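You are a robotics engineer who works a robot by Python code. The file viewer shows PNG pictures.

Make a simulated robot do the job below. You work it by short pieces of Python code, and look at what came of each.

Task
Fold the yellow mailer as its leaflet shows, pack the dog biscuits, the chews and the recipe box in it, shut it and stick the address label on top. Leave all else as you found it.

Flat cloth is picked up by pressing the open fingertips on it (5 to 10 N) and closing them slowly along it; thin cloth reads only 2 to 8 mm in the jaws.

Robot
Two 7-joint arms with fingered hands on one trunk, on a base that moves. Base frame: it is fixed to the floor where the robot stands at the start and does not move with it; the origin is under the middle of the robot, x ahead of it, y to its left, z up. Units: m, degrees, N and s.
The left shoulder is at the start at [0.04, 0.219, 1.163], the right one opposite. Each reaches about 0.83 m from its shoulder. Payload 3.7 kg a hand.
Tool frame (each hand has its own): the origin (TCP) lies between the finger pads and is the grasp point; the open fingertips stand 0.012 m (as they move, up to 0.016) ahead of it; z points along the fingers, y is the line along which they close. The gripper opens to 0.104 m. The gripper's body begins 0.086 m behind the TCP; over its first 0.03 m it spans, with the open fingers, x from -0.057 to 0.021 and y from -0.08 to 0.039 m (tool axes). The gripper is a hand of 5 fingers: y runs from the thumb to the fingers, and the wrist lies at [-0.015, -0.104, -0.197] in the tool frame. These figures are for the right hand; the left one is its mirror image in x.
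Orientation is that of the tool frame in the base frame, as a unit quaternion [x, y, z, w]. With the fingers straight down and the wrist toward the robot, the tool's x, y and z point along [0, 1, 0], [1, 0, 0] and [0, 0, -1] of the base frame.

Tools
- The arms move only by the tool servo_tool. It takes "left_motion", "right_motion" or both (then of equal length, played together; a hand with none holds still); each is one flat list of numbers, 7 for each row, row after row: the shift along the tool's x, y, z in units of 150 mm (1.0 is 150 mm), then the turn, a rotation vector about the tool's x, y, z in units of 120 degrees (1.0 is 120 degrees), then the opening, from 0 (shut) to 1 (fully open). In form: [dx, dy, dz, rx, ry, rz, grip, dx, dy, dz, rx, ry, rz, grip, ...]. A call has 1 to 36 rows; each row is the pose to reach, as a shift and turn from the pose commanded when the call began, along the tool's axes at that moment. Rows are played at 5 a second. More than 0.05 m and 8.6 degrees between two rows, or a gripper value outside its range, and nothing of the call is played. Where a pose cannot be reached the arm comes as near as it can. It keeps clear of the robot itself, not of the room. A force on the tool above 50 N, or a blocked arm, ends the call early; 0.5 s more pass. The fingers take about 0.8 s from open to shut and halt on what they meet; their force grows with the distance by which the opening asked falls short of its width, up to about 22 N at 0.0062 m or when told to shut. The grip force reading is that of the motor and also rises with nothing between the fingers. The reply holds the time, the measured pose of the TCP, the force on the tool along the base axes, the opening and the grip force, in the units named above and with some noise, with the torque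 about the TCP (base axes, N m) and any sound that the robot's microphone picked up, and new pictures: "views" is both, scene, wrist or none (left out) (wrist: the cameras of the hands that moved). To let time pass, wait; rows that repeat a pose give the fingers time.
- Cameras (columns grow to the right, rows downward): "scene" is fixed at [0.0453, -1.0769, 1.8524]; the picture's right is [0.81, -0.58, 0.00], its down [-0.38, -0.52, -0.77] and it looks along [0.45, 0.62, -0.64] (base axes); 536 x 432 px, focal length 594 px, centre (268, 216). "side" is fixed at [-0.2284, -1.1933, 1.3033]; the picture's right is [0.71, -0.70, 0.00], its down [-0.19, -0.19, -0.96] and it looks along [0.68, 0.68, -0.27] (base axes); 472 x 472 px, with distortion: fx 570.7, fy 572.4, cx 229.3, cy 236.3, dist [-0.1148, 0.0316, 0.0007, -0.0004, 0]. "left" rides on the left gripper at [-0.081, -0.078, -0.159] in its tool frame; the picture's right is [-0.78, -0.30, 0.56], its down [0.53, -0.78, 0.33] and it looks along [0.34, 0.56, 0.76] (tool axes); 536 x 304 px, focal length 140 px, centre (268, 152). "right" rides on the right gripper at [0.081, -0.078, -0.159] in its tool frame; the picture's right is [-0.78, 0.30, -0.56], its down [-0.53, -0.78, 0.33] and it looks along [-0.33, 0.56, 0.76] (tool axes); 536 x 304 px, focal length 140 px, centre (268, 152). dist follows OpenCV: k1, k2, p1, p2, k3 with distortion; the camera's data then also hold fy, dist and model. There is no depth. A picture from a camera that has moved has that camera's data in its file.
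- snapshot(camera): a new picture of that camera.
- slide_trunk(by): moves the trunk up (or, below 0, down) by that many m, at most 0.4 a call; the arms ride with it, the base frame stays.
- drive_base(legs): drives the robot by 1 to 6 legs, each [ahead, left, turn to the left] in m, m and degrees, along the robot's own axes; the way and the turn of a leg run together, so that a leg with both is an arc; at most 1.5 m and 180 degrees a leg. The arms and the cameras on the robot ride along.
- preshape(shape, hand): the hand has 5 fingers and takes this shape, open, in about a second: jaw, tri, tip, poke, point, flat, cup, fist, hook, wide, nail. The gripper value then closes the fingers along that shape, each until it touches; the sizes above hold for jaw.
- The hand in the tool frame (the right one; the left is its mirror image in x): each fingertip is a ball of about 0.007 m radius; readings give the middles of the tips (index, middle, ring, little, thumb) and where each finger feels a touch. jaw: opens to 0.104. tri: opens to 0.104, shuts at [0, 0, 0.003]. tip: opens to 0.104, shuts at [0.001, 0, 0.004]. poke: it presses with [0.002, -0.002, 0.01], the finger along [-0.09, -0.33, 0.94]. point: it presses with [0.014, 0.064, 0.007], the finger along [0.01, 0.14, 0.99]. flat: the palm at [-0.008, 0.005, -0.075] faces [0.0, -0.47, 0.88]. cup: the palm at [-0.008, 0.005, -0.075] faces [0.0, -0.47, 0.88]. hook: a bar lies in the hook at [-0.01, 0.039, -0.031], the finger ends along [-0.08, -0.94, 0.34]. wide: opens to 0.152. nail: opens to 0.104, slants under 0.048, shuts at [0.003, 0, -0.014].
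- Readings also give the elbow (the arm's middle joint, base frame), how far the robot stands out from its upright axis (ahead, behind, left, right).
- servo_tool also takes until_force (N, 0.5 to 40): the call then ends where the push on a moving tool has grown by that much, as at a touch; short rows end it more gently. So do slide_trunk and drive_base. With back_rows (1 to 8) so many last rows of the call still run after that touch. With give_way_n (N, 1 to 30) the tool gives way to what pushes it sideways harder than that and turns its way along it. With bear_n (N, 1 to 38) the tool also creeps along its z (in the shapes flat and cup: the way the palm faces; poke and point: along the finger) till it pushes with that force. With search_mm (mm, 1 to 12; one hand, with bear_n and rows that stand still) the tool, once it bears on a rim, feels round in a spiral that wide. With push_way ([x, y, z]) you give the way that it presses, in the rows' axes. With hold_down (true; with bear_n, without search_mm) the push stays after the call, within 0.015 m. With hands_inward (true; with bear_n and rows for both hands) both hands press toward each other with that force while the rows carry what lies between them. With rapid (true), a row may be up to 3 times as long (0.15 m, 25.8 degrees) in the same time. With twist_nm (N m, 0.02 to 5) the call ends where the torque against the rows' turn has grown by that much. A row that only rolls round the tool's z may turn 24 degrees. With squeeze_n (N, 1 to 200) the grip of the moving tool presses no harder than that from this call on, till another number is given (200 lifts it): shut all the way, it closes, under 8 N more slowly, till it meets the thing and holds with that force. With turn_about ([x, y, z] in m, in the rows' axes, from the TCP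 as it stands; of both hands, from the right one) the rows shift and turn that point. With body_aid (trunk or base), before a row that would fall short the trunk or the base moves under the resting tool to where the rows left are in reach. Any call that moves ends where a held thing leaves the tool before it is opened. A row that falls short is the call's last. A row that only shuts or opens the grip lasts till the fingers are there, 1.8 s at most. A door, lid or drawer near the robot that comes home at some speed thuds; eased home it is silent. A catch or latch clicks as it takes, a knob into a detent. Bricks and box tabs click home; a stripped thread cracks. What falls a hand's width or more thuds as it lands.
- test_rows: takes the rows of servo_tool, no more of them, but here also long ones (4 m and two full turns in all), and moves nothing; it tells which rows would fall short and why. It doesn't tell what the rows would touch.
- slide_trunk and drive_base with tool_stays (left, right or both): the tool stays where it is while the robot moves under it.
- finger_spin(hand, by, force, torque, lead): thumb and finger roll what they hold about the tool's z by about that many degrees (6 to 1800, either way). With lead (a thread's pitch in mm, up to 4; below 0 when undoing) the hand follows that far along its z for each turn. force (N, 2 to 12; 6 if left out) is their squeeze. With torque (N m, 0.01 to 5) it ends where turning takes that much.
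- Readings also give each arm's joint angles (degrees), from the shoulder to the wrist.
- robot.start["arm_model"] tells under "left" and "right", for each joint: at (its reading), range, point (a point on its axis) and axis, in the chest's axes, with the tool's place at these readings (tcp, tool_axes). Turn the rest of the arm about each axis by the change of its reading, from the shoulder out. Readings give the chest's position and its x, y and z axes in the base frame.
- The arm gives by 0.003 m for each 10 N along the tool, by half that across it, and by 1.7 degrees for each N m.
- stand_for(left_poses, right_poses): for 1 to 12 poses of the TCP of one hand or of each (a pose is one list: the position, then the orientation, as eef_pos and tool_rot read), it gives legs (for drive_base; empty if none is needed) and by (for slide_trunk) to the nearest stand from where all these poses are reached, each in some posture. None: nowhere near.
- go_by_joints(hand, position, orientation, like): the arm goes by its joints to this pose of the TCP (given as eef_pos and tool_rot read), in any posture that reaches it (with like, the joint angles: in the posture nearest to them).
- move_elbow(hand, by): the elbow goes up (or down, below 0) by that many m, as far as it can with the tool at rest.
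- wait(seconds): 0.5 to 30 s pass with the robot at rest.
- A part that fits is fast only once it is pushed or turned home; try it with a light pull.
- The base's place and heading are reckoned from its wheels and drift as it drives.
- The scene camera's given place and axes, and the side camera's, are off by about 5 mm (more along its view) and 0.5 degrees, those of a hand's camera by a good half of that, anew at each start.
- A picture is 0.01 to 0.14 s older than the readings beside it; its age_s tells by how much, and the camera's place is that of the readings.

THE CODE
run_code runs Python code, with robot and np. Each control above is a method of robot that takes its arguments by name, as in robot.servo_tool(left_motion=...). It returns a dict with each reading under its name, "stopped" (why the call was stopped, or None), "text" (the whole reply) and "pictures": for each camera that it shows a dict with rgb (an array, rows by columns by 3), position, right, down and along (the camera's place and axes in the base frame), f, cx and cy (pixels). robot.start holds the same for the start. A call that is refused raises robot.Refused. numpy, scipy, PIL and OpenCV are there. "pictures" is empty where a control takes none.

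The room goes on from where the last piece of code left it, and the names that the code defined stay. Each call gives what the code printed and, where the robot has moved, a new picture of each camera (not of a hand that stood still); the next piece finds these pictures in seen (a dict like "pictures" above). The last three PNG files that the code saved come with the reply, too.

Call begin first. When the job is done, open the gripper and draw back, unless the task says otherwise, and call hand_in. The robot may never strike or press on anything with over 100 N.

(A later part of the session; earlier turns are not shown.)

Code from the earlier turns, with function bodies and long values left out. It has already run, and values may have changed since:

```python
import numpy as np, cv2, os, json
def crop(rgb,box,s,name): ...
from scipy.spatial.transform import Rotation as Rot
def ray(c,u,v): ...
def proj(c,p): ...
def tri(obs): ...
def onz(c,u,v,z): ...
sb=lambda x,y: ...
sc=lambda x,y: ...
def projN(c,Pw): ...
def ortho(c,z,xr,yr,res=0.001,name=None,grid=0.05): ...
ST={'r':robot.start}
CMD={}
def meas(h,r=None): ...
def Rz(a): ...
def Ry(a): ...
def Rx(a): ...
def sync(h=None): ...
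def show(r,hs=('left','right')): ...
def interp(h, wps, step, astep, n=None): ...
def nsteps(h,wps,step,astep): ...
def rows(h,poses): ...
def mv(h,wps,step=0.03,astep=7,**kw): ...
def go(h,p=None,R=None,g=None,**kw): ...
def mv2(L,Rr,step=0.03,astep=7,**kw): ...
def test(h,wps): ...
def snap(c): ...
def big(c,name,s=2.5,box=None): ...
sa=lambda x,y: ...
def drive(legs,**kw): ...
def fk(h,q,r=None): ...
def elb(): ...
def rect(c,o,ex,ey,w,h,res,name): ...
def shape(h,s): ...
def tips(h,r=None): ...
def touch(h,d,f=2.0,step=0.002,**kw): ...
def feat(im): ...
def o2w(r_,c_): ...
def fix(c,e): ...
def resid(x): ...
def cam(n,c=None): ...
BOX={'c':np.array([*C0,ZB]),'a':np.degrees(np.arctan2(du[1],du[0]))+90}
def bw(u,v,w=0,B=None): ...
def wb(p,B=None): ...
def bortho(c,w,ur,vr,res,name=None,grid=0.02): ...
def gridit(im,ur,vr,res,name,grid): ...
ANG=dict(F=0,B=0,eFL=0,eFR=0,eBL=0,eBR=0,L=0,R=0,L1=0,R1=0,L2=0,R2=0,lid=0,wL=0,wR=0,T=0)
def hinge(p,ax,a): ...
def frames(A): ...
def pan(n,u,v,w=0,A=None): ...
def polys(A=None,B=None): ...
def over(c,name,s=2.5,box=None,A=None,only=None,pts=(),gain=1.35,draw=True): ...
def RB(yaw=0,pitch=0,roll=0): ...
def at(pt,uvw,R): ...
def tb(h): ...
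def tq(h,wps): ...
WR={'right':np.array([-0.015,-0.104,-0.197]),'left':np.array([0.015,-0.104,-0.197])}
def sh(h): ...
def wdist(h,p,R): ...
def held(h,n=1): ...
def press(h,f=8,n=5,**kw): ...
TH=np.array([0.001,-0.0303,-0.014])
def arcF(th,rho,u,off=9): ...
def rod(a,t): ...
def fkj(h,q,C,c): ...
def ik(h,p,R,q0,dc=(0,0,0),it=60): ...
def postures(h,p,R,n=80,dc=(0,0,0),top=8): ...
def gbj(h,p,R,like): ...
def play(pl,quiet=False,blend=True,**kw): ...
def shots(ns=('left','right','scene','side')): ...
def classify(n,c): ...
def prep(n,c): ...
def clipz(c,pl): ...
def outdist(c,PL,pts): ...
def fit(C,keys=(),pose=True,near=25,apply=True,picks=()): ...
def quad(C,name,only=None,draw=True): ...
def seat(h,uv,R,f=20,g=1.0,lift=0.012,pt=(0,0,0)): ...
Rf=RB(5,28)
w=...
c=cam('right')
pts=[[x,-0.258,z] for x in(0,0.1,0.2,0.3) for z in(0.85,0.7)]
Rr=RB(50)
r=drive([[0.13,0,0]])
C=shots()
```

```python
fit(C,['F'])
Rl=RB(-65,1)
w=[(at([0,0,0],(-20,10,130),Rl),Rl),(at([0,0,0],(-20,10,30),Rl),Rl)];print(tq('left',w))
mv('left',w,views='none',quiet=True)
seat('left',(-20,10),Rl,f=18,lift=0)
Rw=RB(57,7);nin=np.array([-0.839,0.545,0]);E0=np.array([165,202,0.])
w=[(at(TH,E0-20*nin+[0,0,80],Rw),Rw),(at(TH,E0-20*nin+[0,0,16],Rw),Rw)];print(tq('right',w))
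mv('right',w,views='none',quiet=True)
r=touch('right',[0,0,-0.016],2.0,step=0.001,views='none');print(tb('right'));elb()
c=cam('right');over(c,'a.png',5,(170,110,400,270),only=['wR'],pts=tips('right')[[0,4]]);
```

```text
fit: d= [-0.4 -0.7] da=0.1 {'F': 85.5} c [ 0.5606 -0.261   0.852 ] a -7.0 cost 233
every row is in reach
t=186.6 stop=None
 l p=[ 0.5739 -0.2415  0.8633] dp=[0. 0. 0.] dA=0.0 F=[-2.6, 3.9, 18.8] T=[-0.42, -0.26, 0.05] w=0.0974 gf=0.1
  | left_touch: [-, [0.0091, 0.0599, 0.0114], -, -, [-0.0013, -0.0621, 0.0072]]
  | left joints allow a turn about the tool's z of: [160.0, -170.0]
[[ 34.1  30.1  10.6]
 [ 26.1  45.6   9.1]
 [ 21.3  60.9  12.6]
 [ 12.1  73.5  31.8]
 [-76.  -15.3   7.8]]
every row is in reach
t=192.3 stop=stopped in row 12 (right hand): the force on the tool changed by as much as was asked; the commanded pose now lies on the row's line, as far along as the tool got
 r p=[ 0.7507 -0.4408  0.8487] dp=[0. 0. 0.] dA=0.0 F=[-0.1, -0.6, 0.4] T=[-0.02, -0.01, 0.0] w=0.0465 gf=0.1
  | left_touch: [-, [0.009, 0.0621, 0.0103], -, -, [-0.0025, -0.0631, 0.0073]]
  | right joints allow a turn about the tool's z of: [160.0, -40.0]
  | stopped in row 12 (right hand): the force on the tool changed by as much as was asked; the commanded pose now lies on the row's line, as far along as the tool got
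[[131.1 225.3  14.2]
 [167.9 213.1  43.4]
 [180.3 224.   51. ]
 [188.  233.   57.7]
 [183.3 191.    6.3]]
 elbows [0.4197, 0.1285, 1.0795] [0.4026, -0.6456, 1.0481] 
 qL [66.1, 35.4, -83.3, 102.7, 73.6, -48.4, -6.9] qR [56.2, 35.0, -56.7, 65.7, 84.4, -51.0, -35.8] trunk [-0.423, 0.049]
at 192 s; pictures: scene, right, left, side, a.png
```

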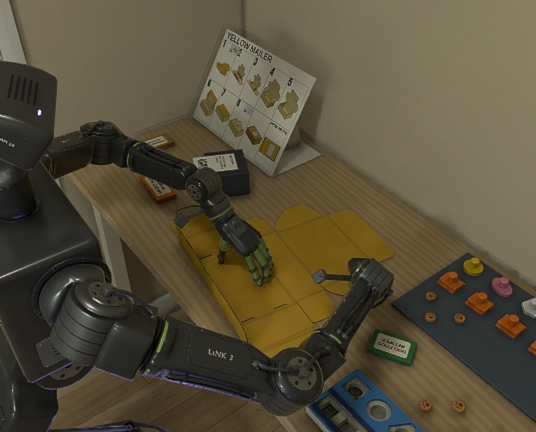

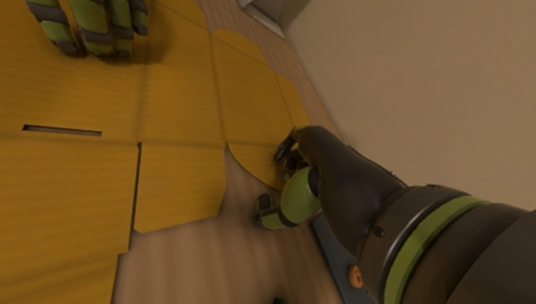

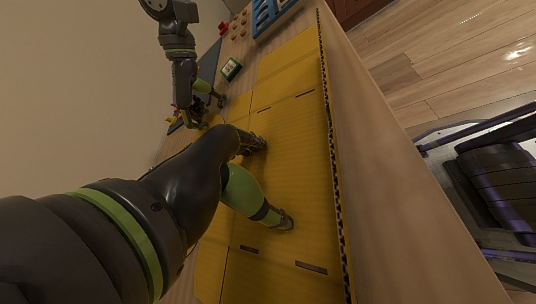

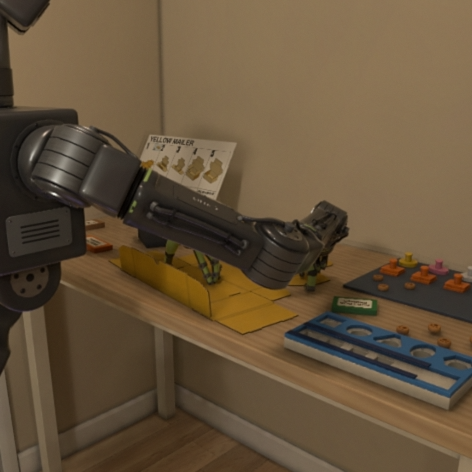

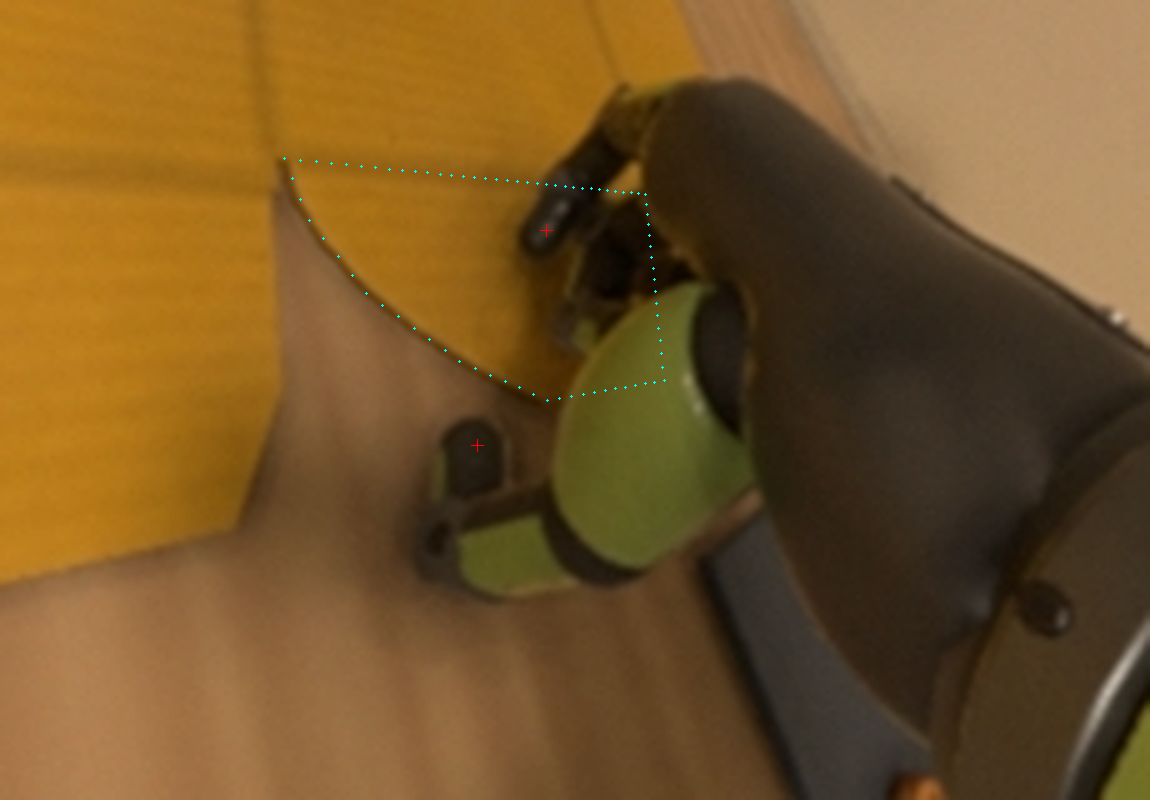

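```python
def bv(d): return Rz(BOX['a']).apply([d[1],-d[0],d[2]])   # box vector -> base vector
def fb(h,r=None):
    r=r or ST['r'];q=Rz(-BOX['a']).apply(r[h+'_contact_force']);return np.round([-q[1],q[0],q[2]],1)
def tch(h,r=None):
    r=r or ST['r'];l=[x for x in r['text'].split('\n') if x.startswith(h+'_touch')];return l[0].split(':')[1] if l else '-'
r=play({'right':held('right',5)},bear_n=3,views='none',quiet=True);print(tb('right')[4],fb('right'),tch('right'))
for i in range(7):
    r=mv('right',[(CMD['right'][0]+bv(nin*0.003),None),(None,None)],step=0.0015,views='none',quiet=True,blend=False)
    print(i,tb('right')[4],round((tb('right')[4]-E0)@nin,1),fb('right'),tch('right'))
    if fb('right')@nin<-7:break
c=cam('right');over(c,'a.png',5,(170,110,400,270),only=['wR'],pts=tips('right')[[0,4]]);
```

```text
[182.9 191.    6.2] [ 0.1 -0.3  2.9]  [-, -, -, -, [-0.0031, -0.0332, -0.0072]]
0 [180.8 193.2   4.8] -18.1 [-0.5  0.   3.7]  [-, -, -, -, [-0.0026, -0.034, -0.0064]]
1 [178.7 195.5   5.7] -15.0 [ 0.7 -0.7  3.3]  [-, -, -, -, [-0.0022, -0.0341, -0.0072]]
2 [176.1 194.9   5. ] -13.2 [2.5 0.2 5. ]  [-, -, -, -, [-0.0039, -0.034, -0.0063]]
3 [172.5 198.4   5.9] -8.3 [ 1.  -1.6  3.4]  [-, -, -, -, [-0.0019, -0.0338, -0.0072]]
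4 [170.3 199.1   6.1] -6.0 [ 0.4 -0.3  3.3]  [-, -, -, -, [-0.0028, -0.033, -0.0068]]
5 [168.4 201.    5.5] -3.4 [ 1.9 -1.2  3.8]  [-, -, -, -, [-0.0017, -0.0332, -0.0069]]
6 [167.  202.9   5.6] -1.2 [ 5.4 -3.4  4.9]  [-, -, -, -, [-0.0019, -0.0317, -0.007]]
at 204 s; pictures: scene, right, side, a.png
```

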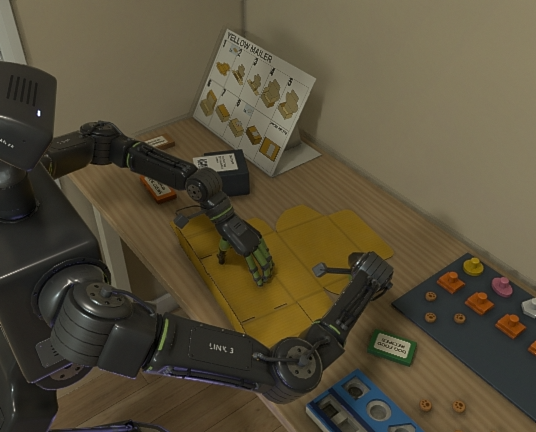

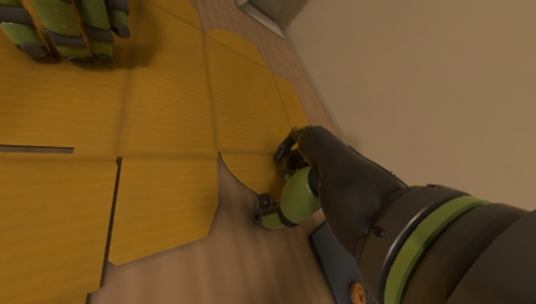

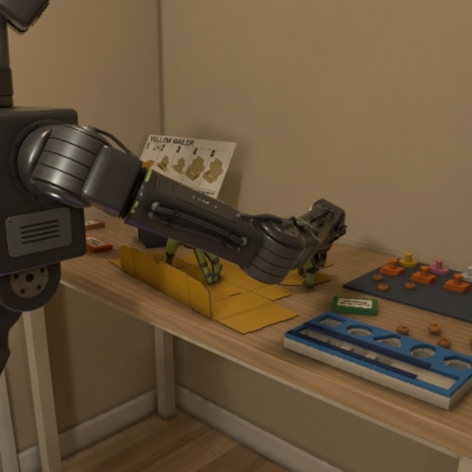

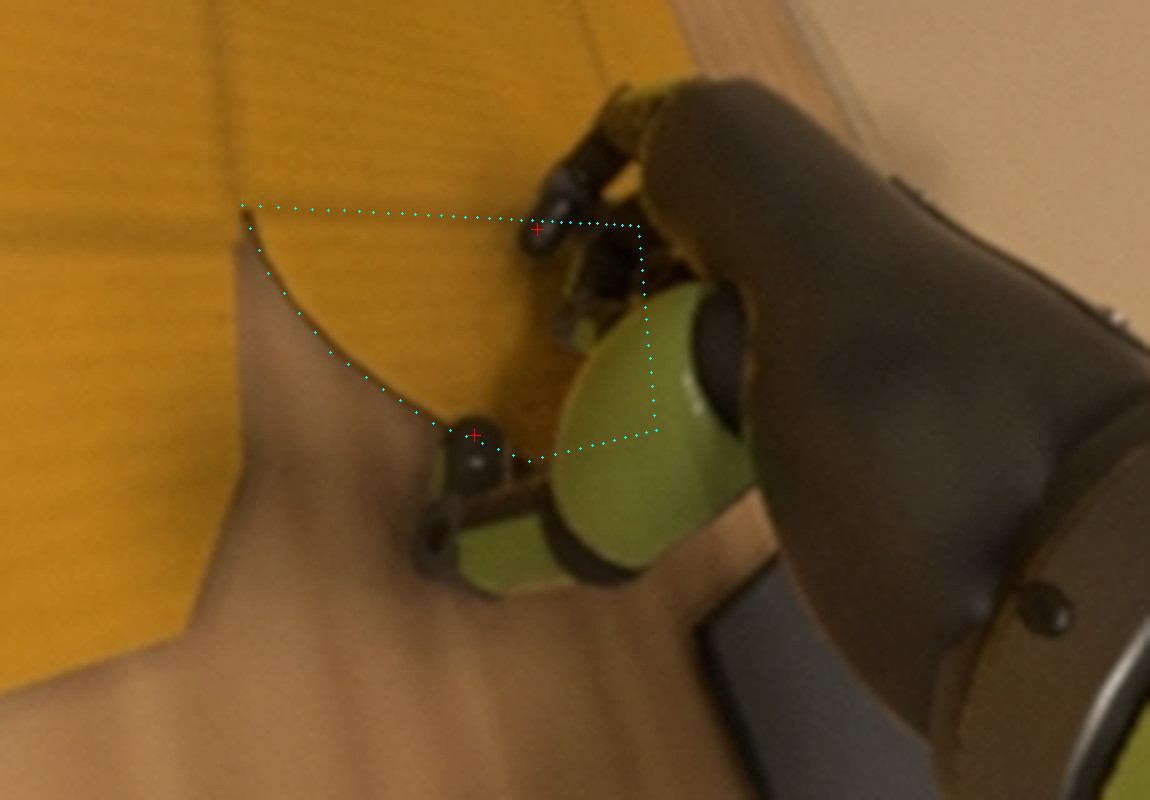

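```python
for i in range(4):
    r=mv('right',[(CMD['right'][0]+bv(nin*0.0004+[0,0,0.0035]),None),(None,None)],step=0.002,views='none',quiet=True,blend=False)
    print(i,tb('right')[4],round((tb('right')[4]-E0)@nin,1),fb('right'),tch('right'))
c=cam('right');over(c,'a.png',5,(170,110,400,270),only=['wR'],pts=tips('right')[[0,4]]);
c=cam('side');over(c,'b.png',6,(220,220,400,330),draw=False);
```

```text
0 [166.4 203.3   5.6] -0.5 [ 2.5 -0.3 -0.3]  [-, -, -, -, [-0.0016, -0.0259, -0.0073]]
1 [166.6 204.2   7.9] -0.1 [ 2.6 -1.8  0.5]  [-, -, -, -, [-0.0022, -0.0252, -0.0056]]
2 [167.1 204.3  12.1] -0.5 [ 3.3 -1.5 -1.4]  [-, -, -, -, [-0.0032, -0.0262, -0.0062]]
3 [166.  201.9  15.9] -0.9 [ 2.5 -1.1  0.1]  [-, -, -, -, [-0.0031, -0.0253, -0.0061]]
at 210 s; pictures: scene, right, side, a.png, b.png
```

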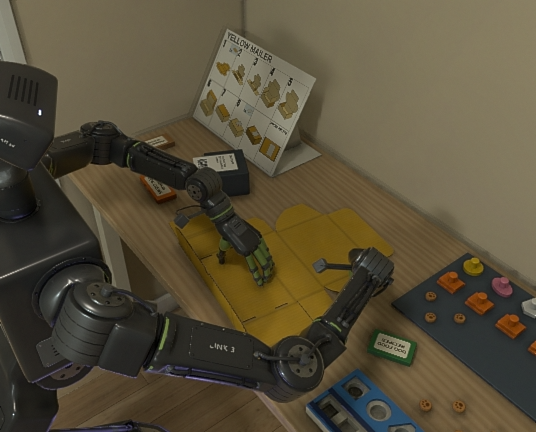

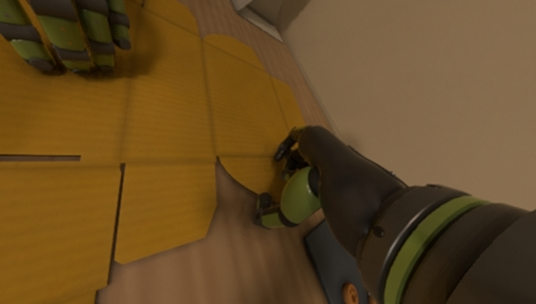

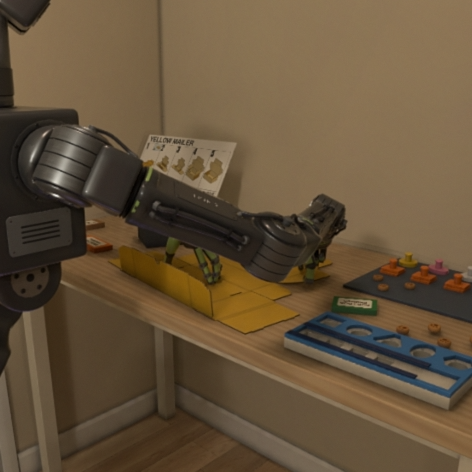

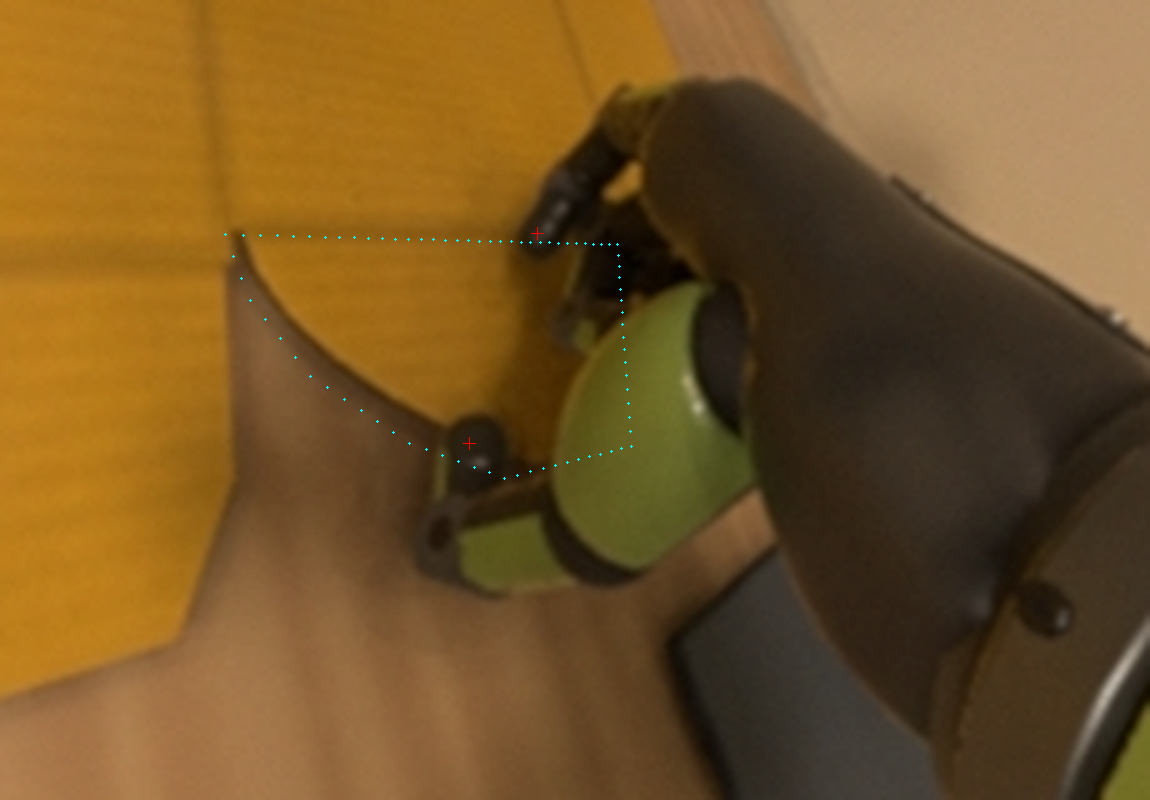

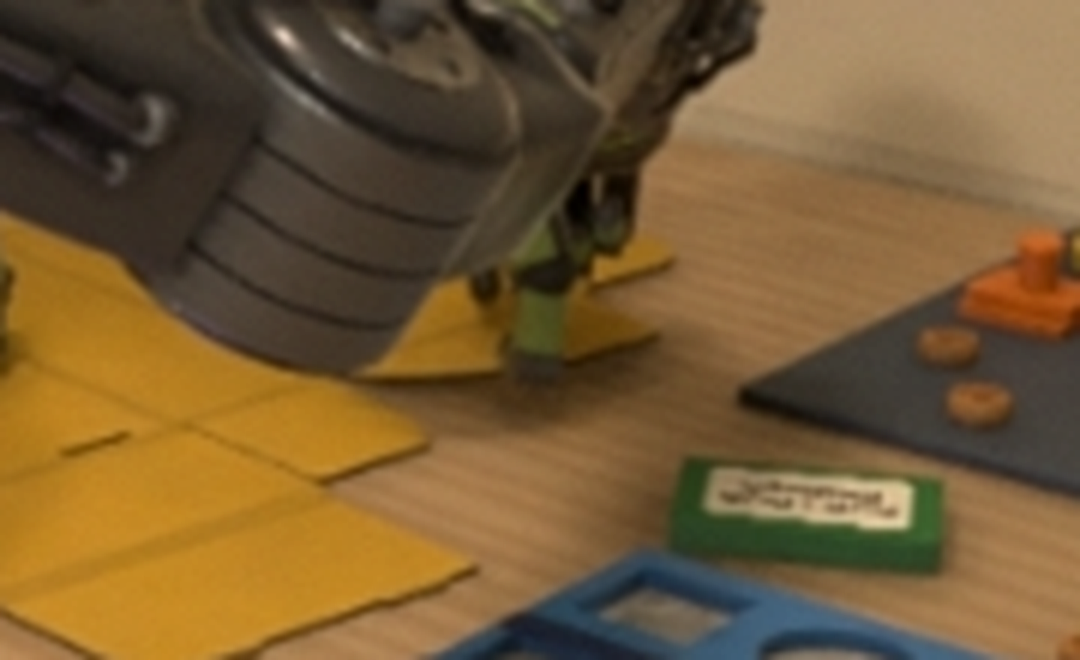

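```python
def Mbox(B=None):
    B=B or BOX;M=np.eye(4);M[:3,:3]=Rz(B['a']).as_matrix()@np.array([[0,1,0],[-1,0,0],[0,0,1.]]);M[:3,3]=B['c'];return M
def carry(pose,n,A0,A1,frac=1.0,pt=TH):
    M=Mbox();T=M@frames(A1)[n]@np.linalg.inv(M@frames(A0)[n]);p,R=pose
    x=T[:3,:3]@(p+R.apply(pt))+T[:3,3];R2=Rot.from_rotvec(Rot.from_matrix(T[:3,:3]).as_rotvec()*frac)*R
    return x-R2.apply(pt),R2
def AB(b): e=min(b,20);return dict(ANG,B=b,lid=e*0.41,wR=e*0.75)
NOOK=TH+np.array([0,0.005,0.008])
w=[carry(CMD['right'],'wR',AB(3),AB(b),0.7,NOOK) for b in(10,20,30,40,48)];print(tq('right',w))
for p,R in w: print(np.round(wb(p+R.apply([0.081,-0.078,-0.159]))*1000),np.round(wb(p+R.apply(WR['right']))*1000))
bcur=3
for b in(9,15,22):
    w=[carry(CMD['right'],'wR',AB(bcur),AB(x),0.7,NOOK) for x in np.linspace(bcur,b,7)[1:]]
    r=mv('right',w+[(None,None)],step=0.02,views='none',quiet=True,blend=False,bear_n=3,push_way=[0,1,0]);bcur=b
    print(b,tb('right')[4],np.round(pan('wR',165,202,0,AB(b))*1000),fb('right'),tch('right'),r['stopped'])
    if tch('right')=='-':break
ANG.update(AB(bcur));C=shots();fit(C,['B','lid','wR']);quad(C,'a.png')
```

```text
every row is in reach
[164.  80. 167.] [240. 138. 214.]
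[147.  46. 174.] [220.  92. 236.]
[147.  21. 174.] [220.  59. 241.]
[146.  -5. 170.] [220.  24. 242.]
[146. -26. 165.] [220.  -4. 238.]
9 [156.3 204.1  38.1] [165. 198.  29.] [-0.1 -0.  -0.7] - None
fit: d= [ 1.7 -1.8] da=0.8 {'B': -1.0, 'lid': 1.1, 'wR': 1.6} c [ 0.5624 -0.2628  0.852 ] a -6.2 cost 177
at 215 s; pictures: scene, right, side, a.png
```

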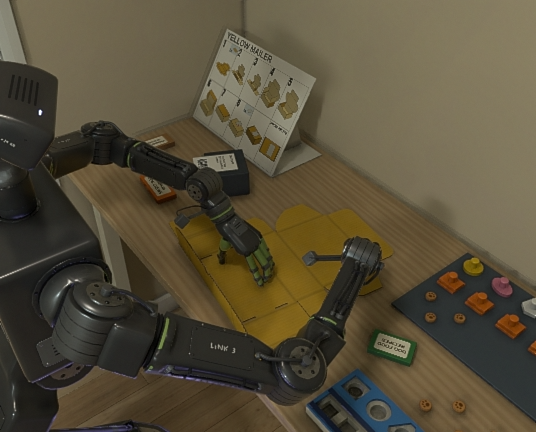

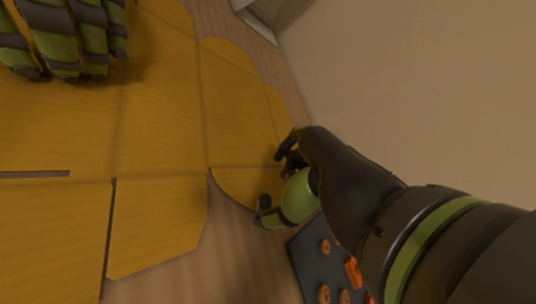

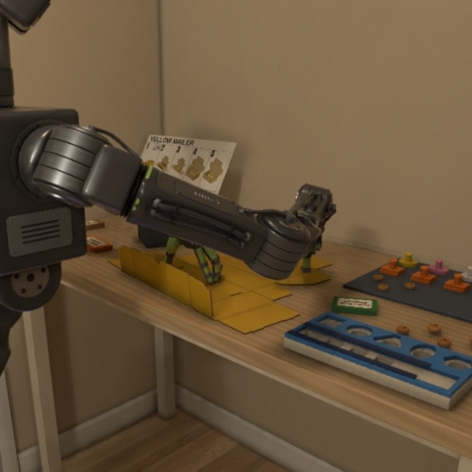

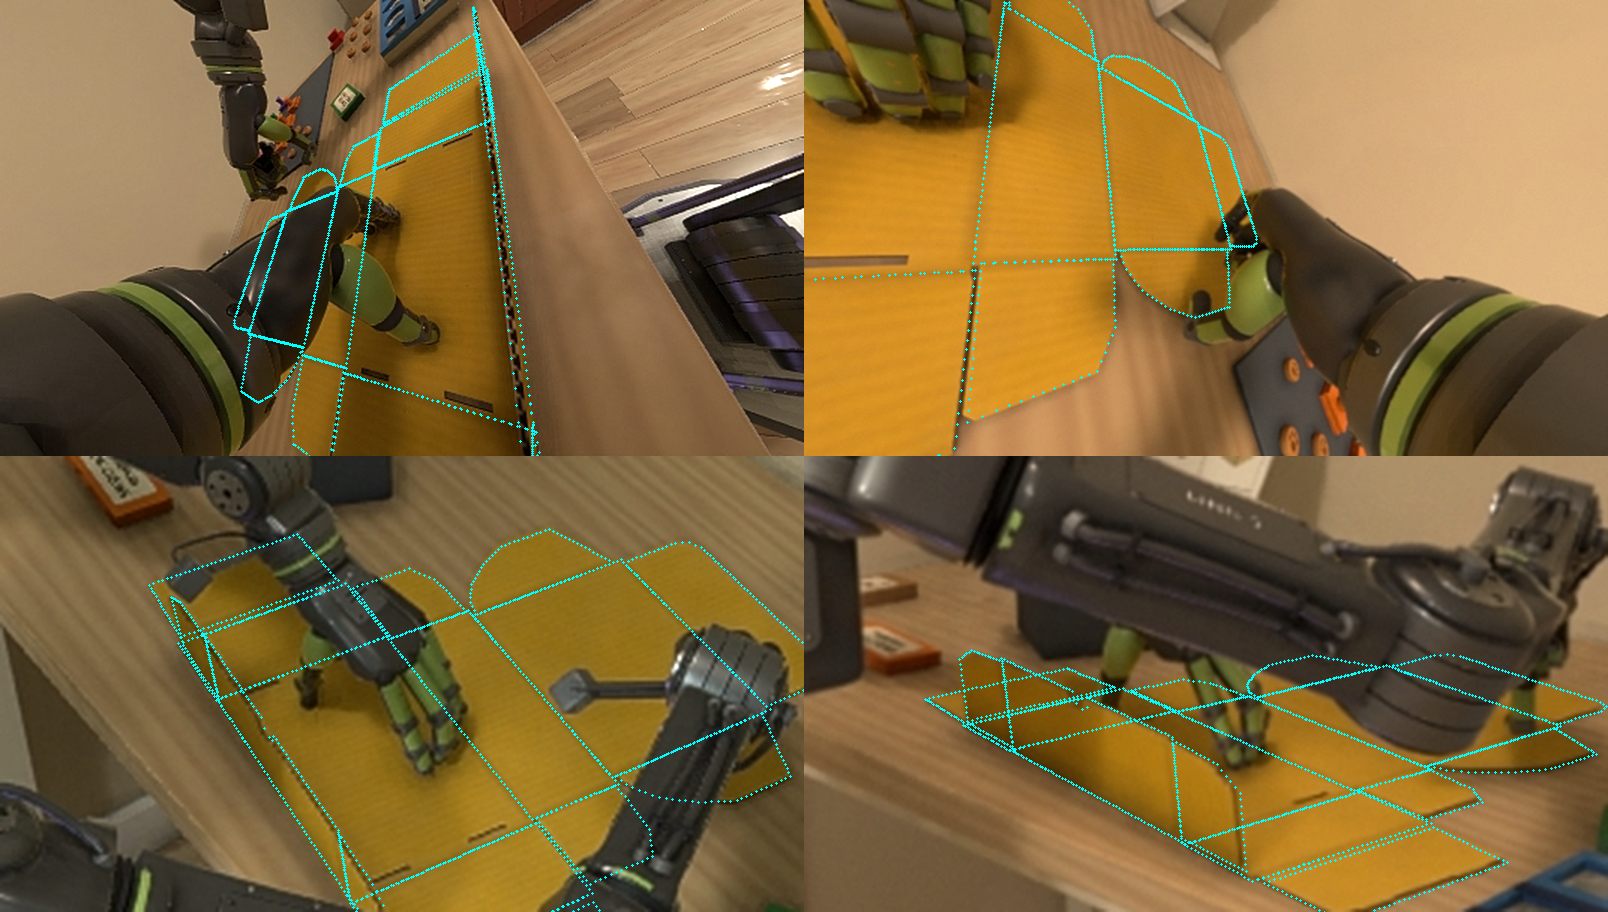

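```python
ANG.update(B=0,lid=0,wR=0);fit(C,['F'])
def place_nail(h,E,nin,R,pt):
    mv(h,[(at(pt,E-18*nin+[0,0,35],R),R,0.45),(at(pt,E-16*nin+[0,0,12],R),R)],step=0.02,views='none',quiet=True)
    play({h:held(h,8)},bear_n=3,views='none',quiet=True,blend=False)
    play({h:held(h,3)},bear_n=3,views='none',quiet=True,blend=False);print('down',tb(h)[4],fb(h),tch(h))
    r=go(h,CMD[h][0]+bv(nin*0.024),step=0.002,until_force=5,views='none',quiet=True,blend=False);print('edge',tb(h)[4],round((tb(h)[4]-E)@nin,1),fb(h),tch(h))
def pushto(h,nin,F=5,n=4,k=2.0):
    for i in range(n):
        f=-fb(h)@nin
        if abs(f-F)<1.2:break
        d=np.clip((F-f)/k,-1.5,2.0)
        mv(h,[(CMD[h][0]+bv(nin*d/1000),None),(None,None),(None,None)],views='none',quiet=True,blend=False)
    print('push',tb(h)[4],fb(h),tch(h))
Rw=RB(57,9)
place_nail('right',E0,nin,Rw,TH);pushto('right',nin)
```

```text
fit: d= [-0.2 -0.1] da=0.0 {'F': 85.2} c [ 0.5622 -0.2629  0.852 ] a -6.2 cost 160
down [176.9 194.9   6.2] [1.  0.3 2.6]  [-, -, -, -, [-0.0037, -0.0335, -0.0066]]
t=223.9 stop=stopped in row 9 (right hand): the force on the tool changed by as much as was asked; the commanded pose now lies on the row's line, as far along as the tool got
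 r p=[ 0.7657 -0.4258  0.8489] dp=[0. 0. 0.] dA=0.0 F=[-2.7, -1.8, 2.9] T=[-0.07, 0.06, -0.04] w=0.0478 gf=0.2
  | left_touch: [-, [0.0097, 0.0627, 0.0109], -, -, [-0.0046, -0.0643, 0.0081]]
  | right_touch: [-, -, -, -, [-0.002, -0.032, -0.0072]]
  | right joints allow a turn about the tool's z of: [150.0, -30.0]
  | stopped in row 9 (right hand): the force on the tool changed by as much as was asked; the commanded pose now lies on the row's line, as far along as the tool got
edge [167.  200.6   5.9] -2.4 [ 2.1 -2.5  2.9]  [-, -, -, -, [-0.002, -0.032, -0.0072]]
push [167.3 200.6   6.7] [ 4.  -2.8  2.7]  [-, -, -, -, [-0.0025, -0.0299, -0.0073]]
at 225 s; pictures: scene, right, side
```

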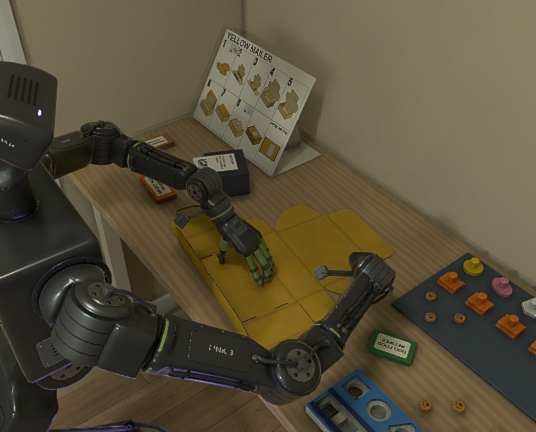

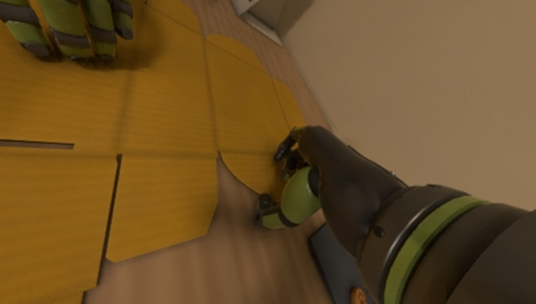

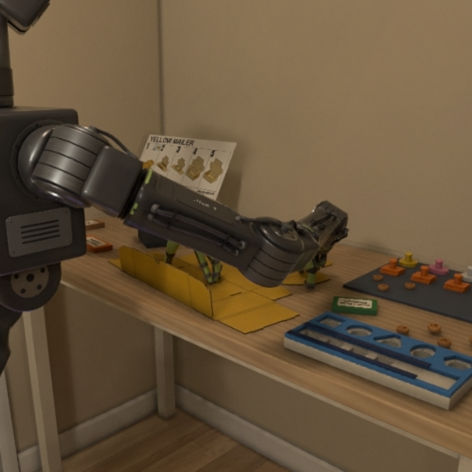

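```python
def step_pt(h,d,dR=None,pt=NOOK,n=2,still=2):
    p,R=CMD[h];x=p+R.apply(pt)+bv(np.array(d)/1000);R2=R if dR is None else dR*R
    ps=interp(h,[(x-R2.apply(pt),R2)],1,99,[n]);ps+=[ps[-1]]*still
    return play({h:ps},views='none',quiet=True,blend=False)
def pitchR(h,a):
    return Rot.from_rotvec(CMD[h][1].apply([1,0,0])*np.radians(-a))
print((pitchR('right',5)*CMD['right'][1]).apply([0,1,0]),CMD['right'][1].apply([0,1,0]))
for i in range(8):
    f=-fb('right')@nin;adv=np.clip((4-f)/2.0,-0.3,1.5)+0.3
    step_pt('right',nin*adv+[0,0,4],pitchR('right',2.5) if i>0 else None)
    print(i,round(adv,1),tb('right')[4],fb('right'),tch('right'))
    if tch('right')=='-':break
ANG.update(AB(9));C=shots();fit(C,['B','lid','wR']);quad(C,'a.png')
```

```text
[0.6106 0.7549 0.2395] [0.6217 0.768  0.1539]
0 0.0 [168.8 200.4   8.4] [ 1.9 -0.6 -1.1]  [-, -, -, -, [-0.002, -0.0257, -0.0073]]
1 1.3 [168.1 201.2  11.5] [ 2.9 -2.2 -0.5]  [-, -, -, -, [-0.0019, -0.0254, -0.0064]]
2 0.5 [167.  203.6  15. ] [-0.7  0.1 -1. ] -
fit: d= [-0.3  0.1] da=0.1 {'B': 1.0, 'lid': -1.7, 'wR': 2.0} c [ 0.5618 -0.2628  0.852 ] a -6.1 cost 225
at 231 s; pictures: scene, right, side, a.png
```

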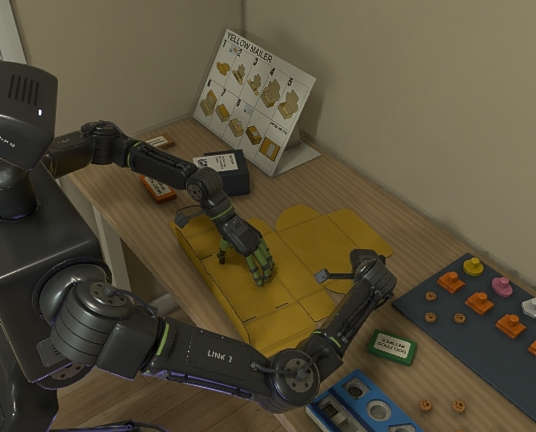

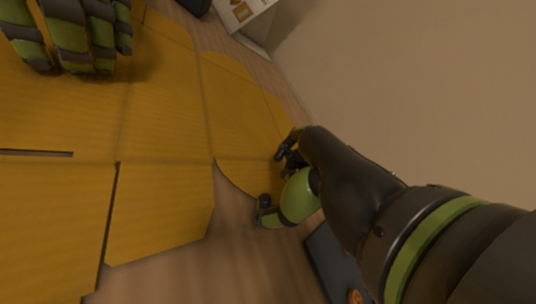

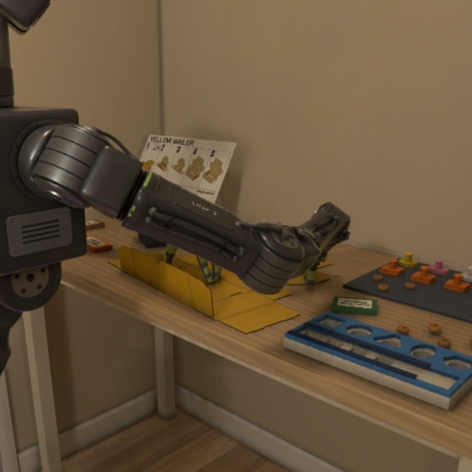

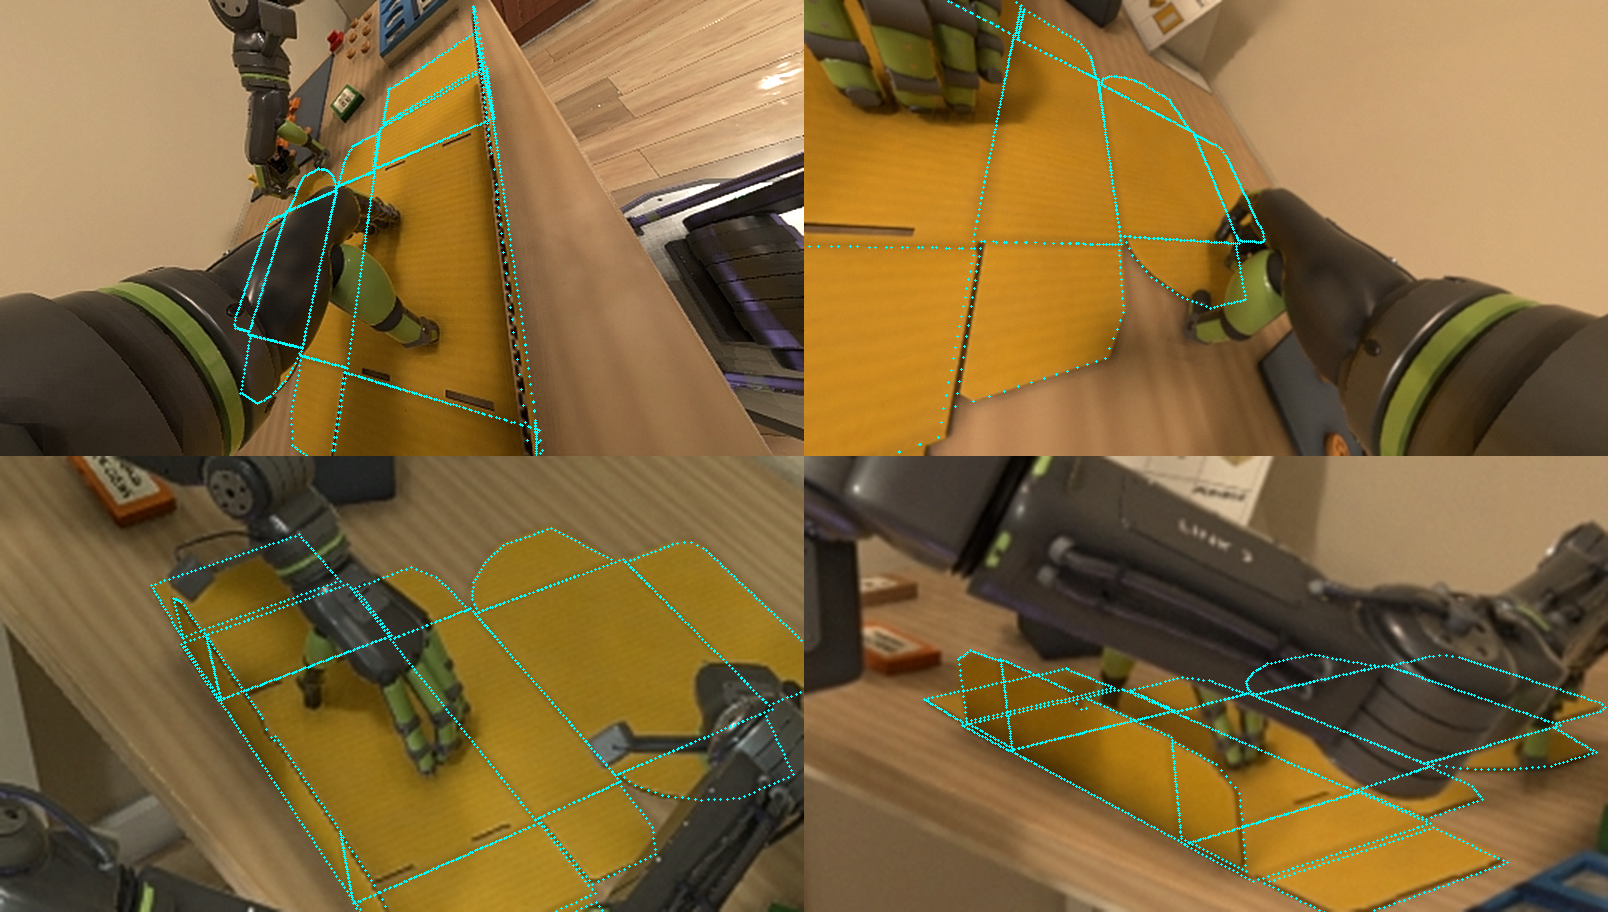

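```python
ANG.update(B=0,lid=0,wR=0);elb()
Rw=RB(57,1)
def place_nail(h,E,nin,R,pt,F=4,uf=7):
    mv(h,[(at(pt,E-18*nin+[0,0,30],R),R,0.45),(at(pt,E-15*nin+[0,0,12],R),R)],step=0.02,views='none',quiet=True)
    play({h:held(h,8)},bear_n=F,views='none',quiet=True,blend=False)
    play({h:held(h,3)},bear_n=F,views='none',quiet=True,blend=False);print('down',tb(h)[[0,4]],fb(h),tch(h))
    r=go(h,CMD[h][0]+bv(nin*0.020),step=0.004,until_force=uf,views='none',quiet=True,blend=False);print('edge',tb(h)[4],round((tb(h)[4]-E)@nin,1),fb(h),tch(h))
place_nail('right',E0,nin,Rw,TH);print(ST['r']['right_fingertips']);elb()
c=cam('right');over(c,'a.png',5,(170,110,400,270),only=['wR'],pts=tips('right')[[0,4]]);
```

```text
elbows [0.4177, 0.1263, 1.0769] [0.4021, -0.6378, 1.0347] 
 qL [66.2, 35.3, -83.3, 102.7, 73.3, -48.6, -6.4] qR [54.3, 32.7, -51.3, 63.4, 88.3, -48.3, -43.0] trunk [-0.423, 0.049]
down [[127.2 227.8   9.8]
 [178.6 194.4   8.1]] [ 1.1 -0.2  4.8]  [[0.0037, 0.027, -0.0059], -, -, -, -]
edge [164.8 204.2   6.4] 1.4 [ 5.  -4.3  7.1]  [[0.0041, 0.0279, -0.007], -, -, -, [-0.0004, -0.027, -0.0071]]
[[0.0008, 0.0307, -0.0136], [-0.0091, -0.0033, -0.0475], [-0.025, -0.0068, -0.0555], [-0.0367, -0.0075, -0.0623], [0.0007, -0.0318, -0.014]]
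 elbows [0.4217, 0.1256, 1.0776] [0.431, -0.606, 1.056] 
 qL [66.3, 35.2, -83.4, 102.4, 73.4, -48.7, -6.6] qR [61.1, 26.8, -57.3, 54.5, 81.2, -56.8, -37.1] trunk [-0.423, 0.049]
at 240 s; pictures: scene, right, side, a.png
```

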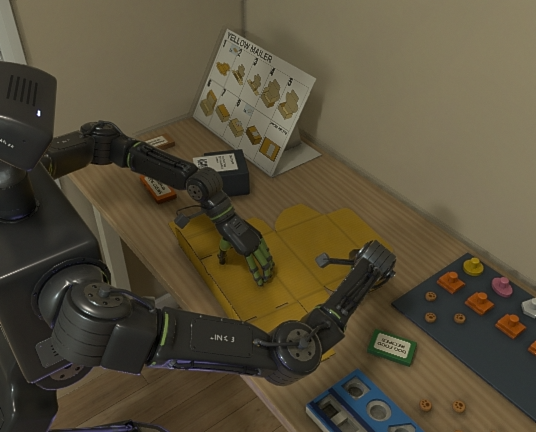

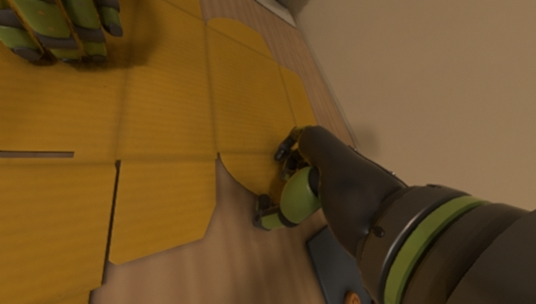

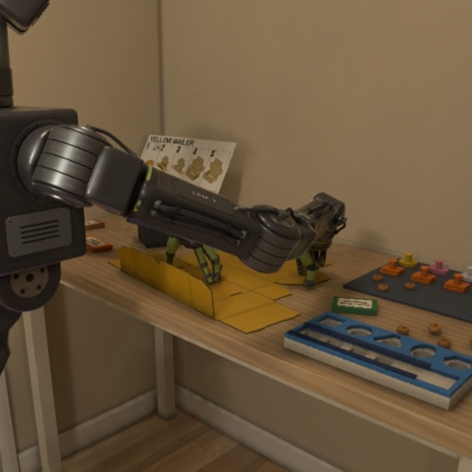

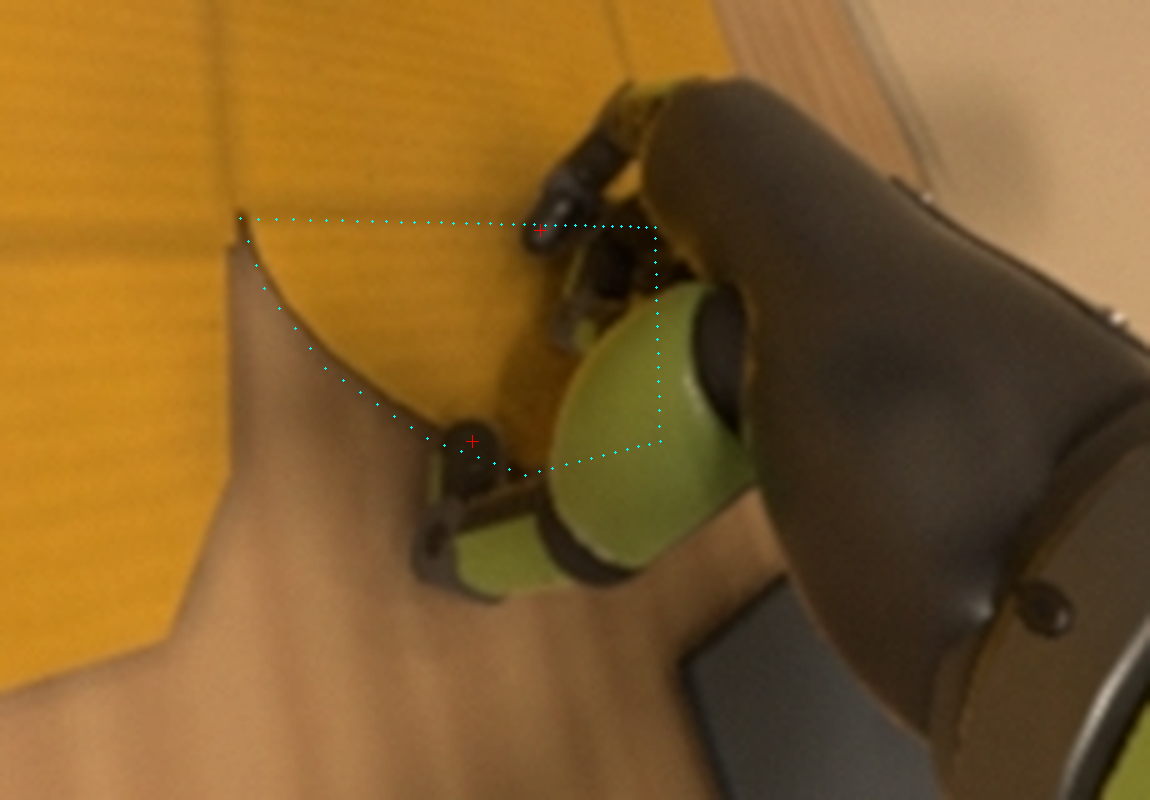

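```python
for i in range(9):
    f=-fb('right')@nin;adv=np.clip((6-f)/2.0,-0.3,1.5)+0.4
    step_pt('right',nin*adv+[0,0,4])
    print(i,round(adv,1),tb('right')[4],fb('right'),tch('right'))
    if tch('right')=='-':break
ANG.update(AB(9));C=shots();fit(C,['B','lid','wR']);quad(C,'a.png')
```

```text
0 0.1 [164.4 203.7   8.7] [ 3.4 -2.7  1.3]  [[0.0038, 0.028, -0.0065], -, -, -, [-0.0017, -0.0263, -0.0069]]
1 1.2 [162.1 203.9  12.3] [1.4 0.7 0.2]  [-, -, -, -, [-0.0026, -0.0258, -0.0065]]
2 1.9 [159.4 206.5  15.7] [-0.1  0.2  0.2] -
fit: d= [ 2.1 -0.1] da=1.4 {'B': -0.6, 'lid': 0.1, 'wR': 1.0} c [ 0.5639 -0.2629  0.852 ] a -4.6 cost 157
at 247 s; pictures: scene, right, side, a.png
```

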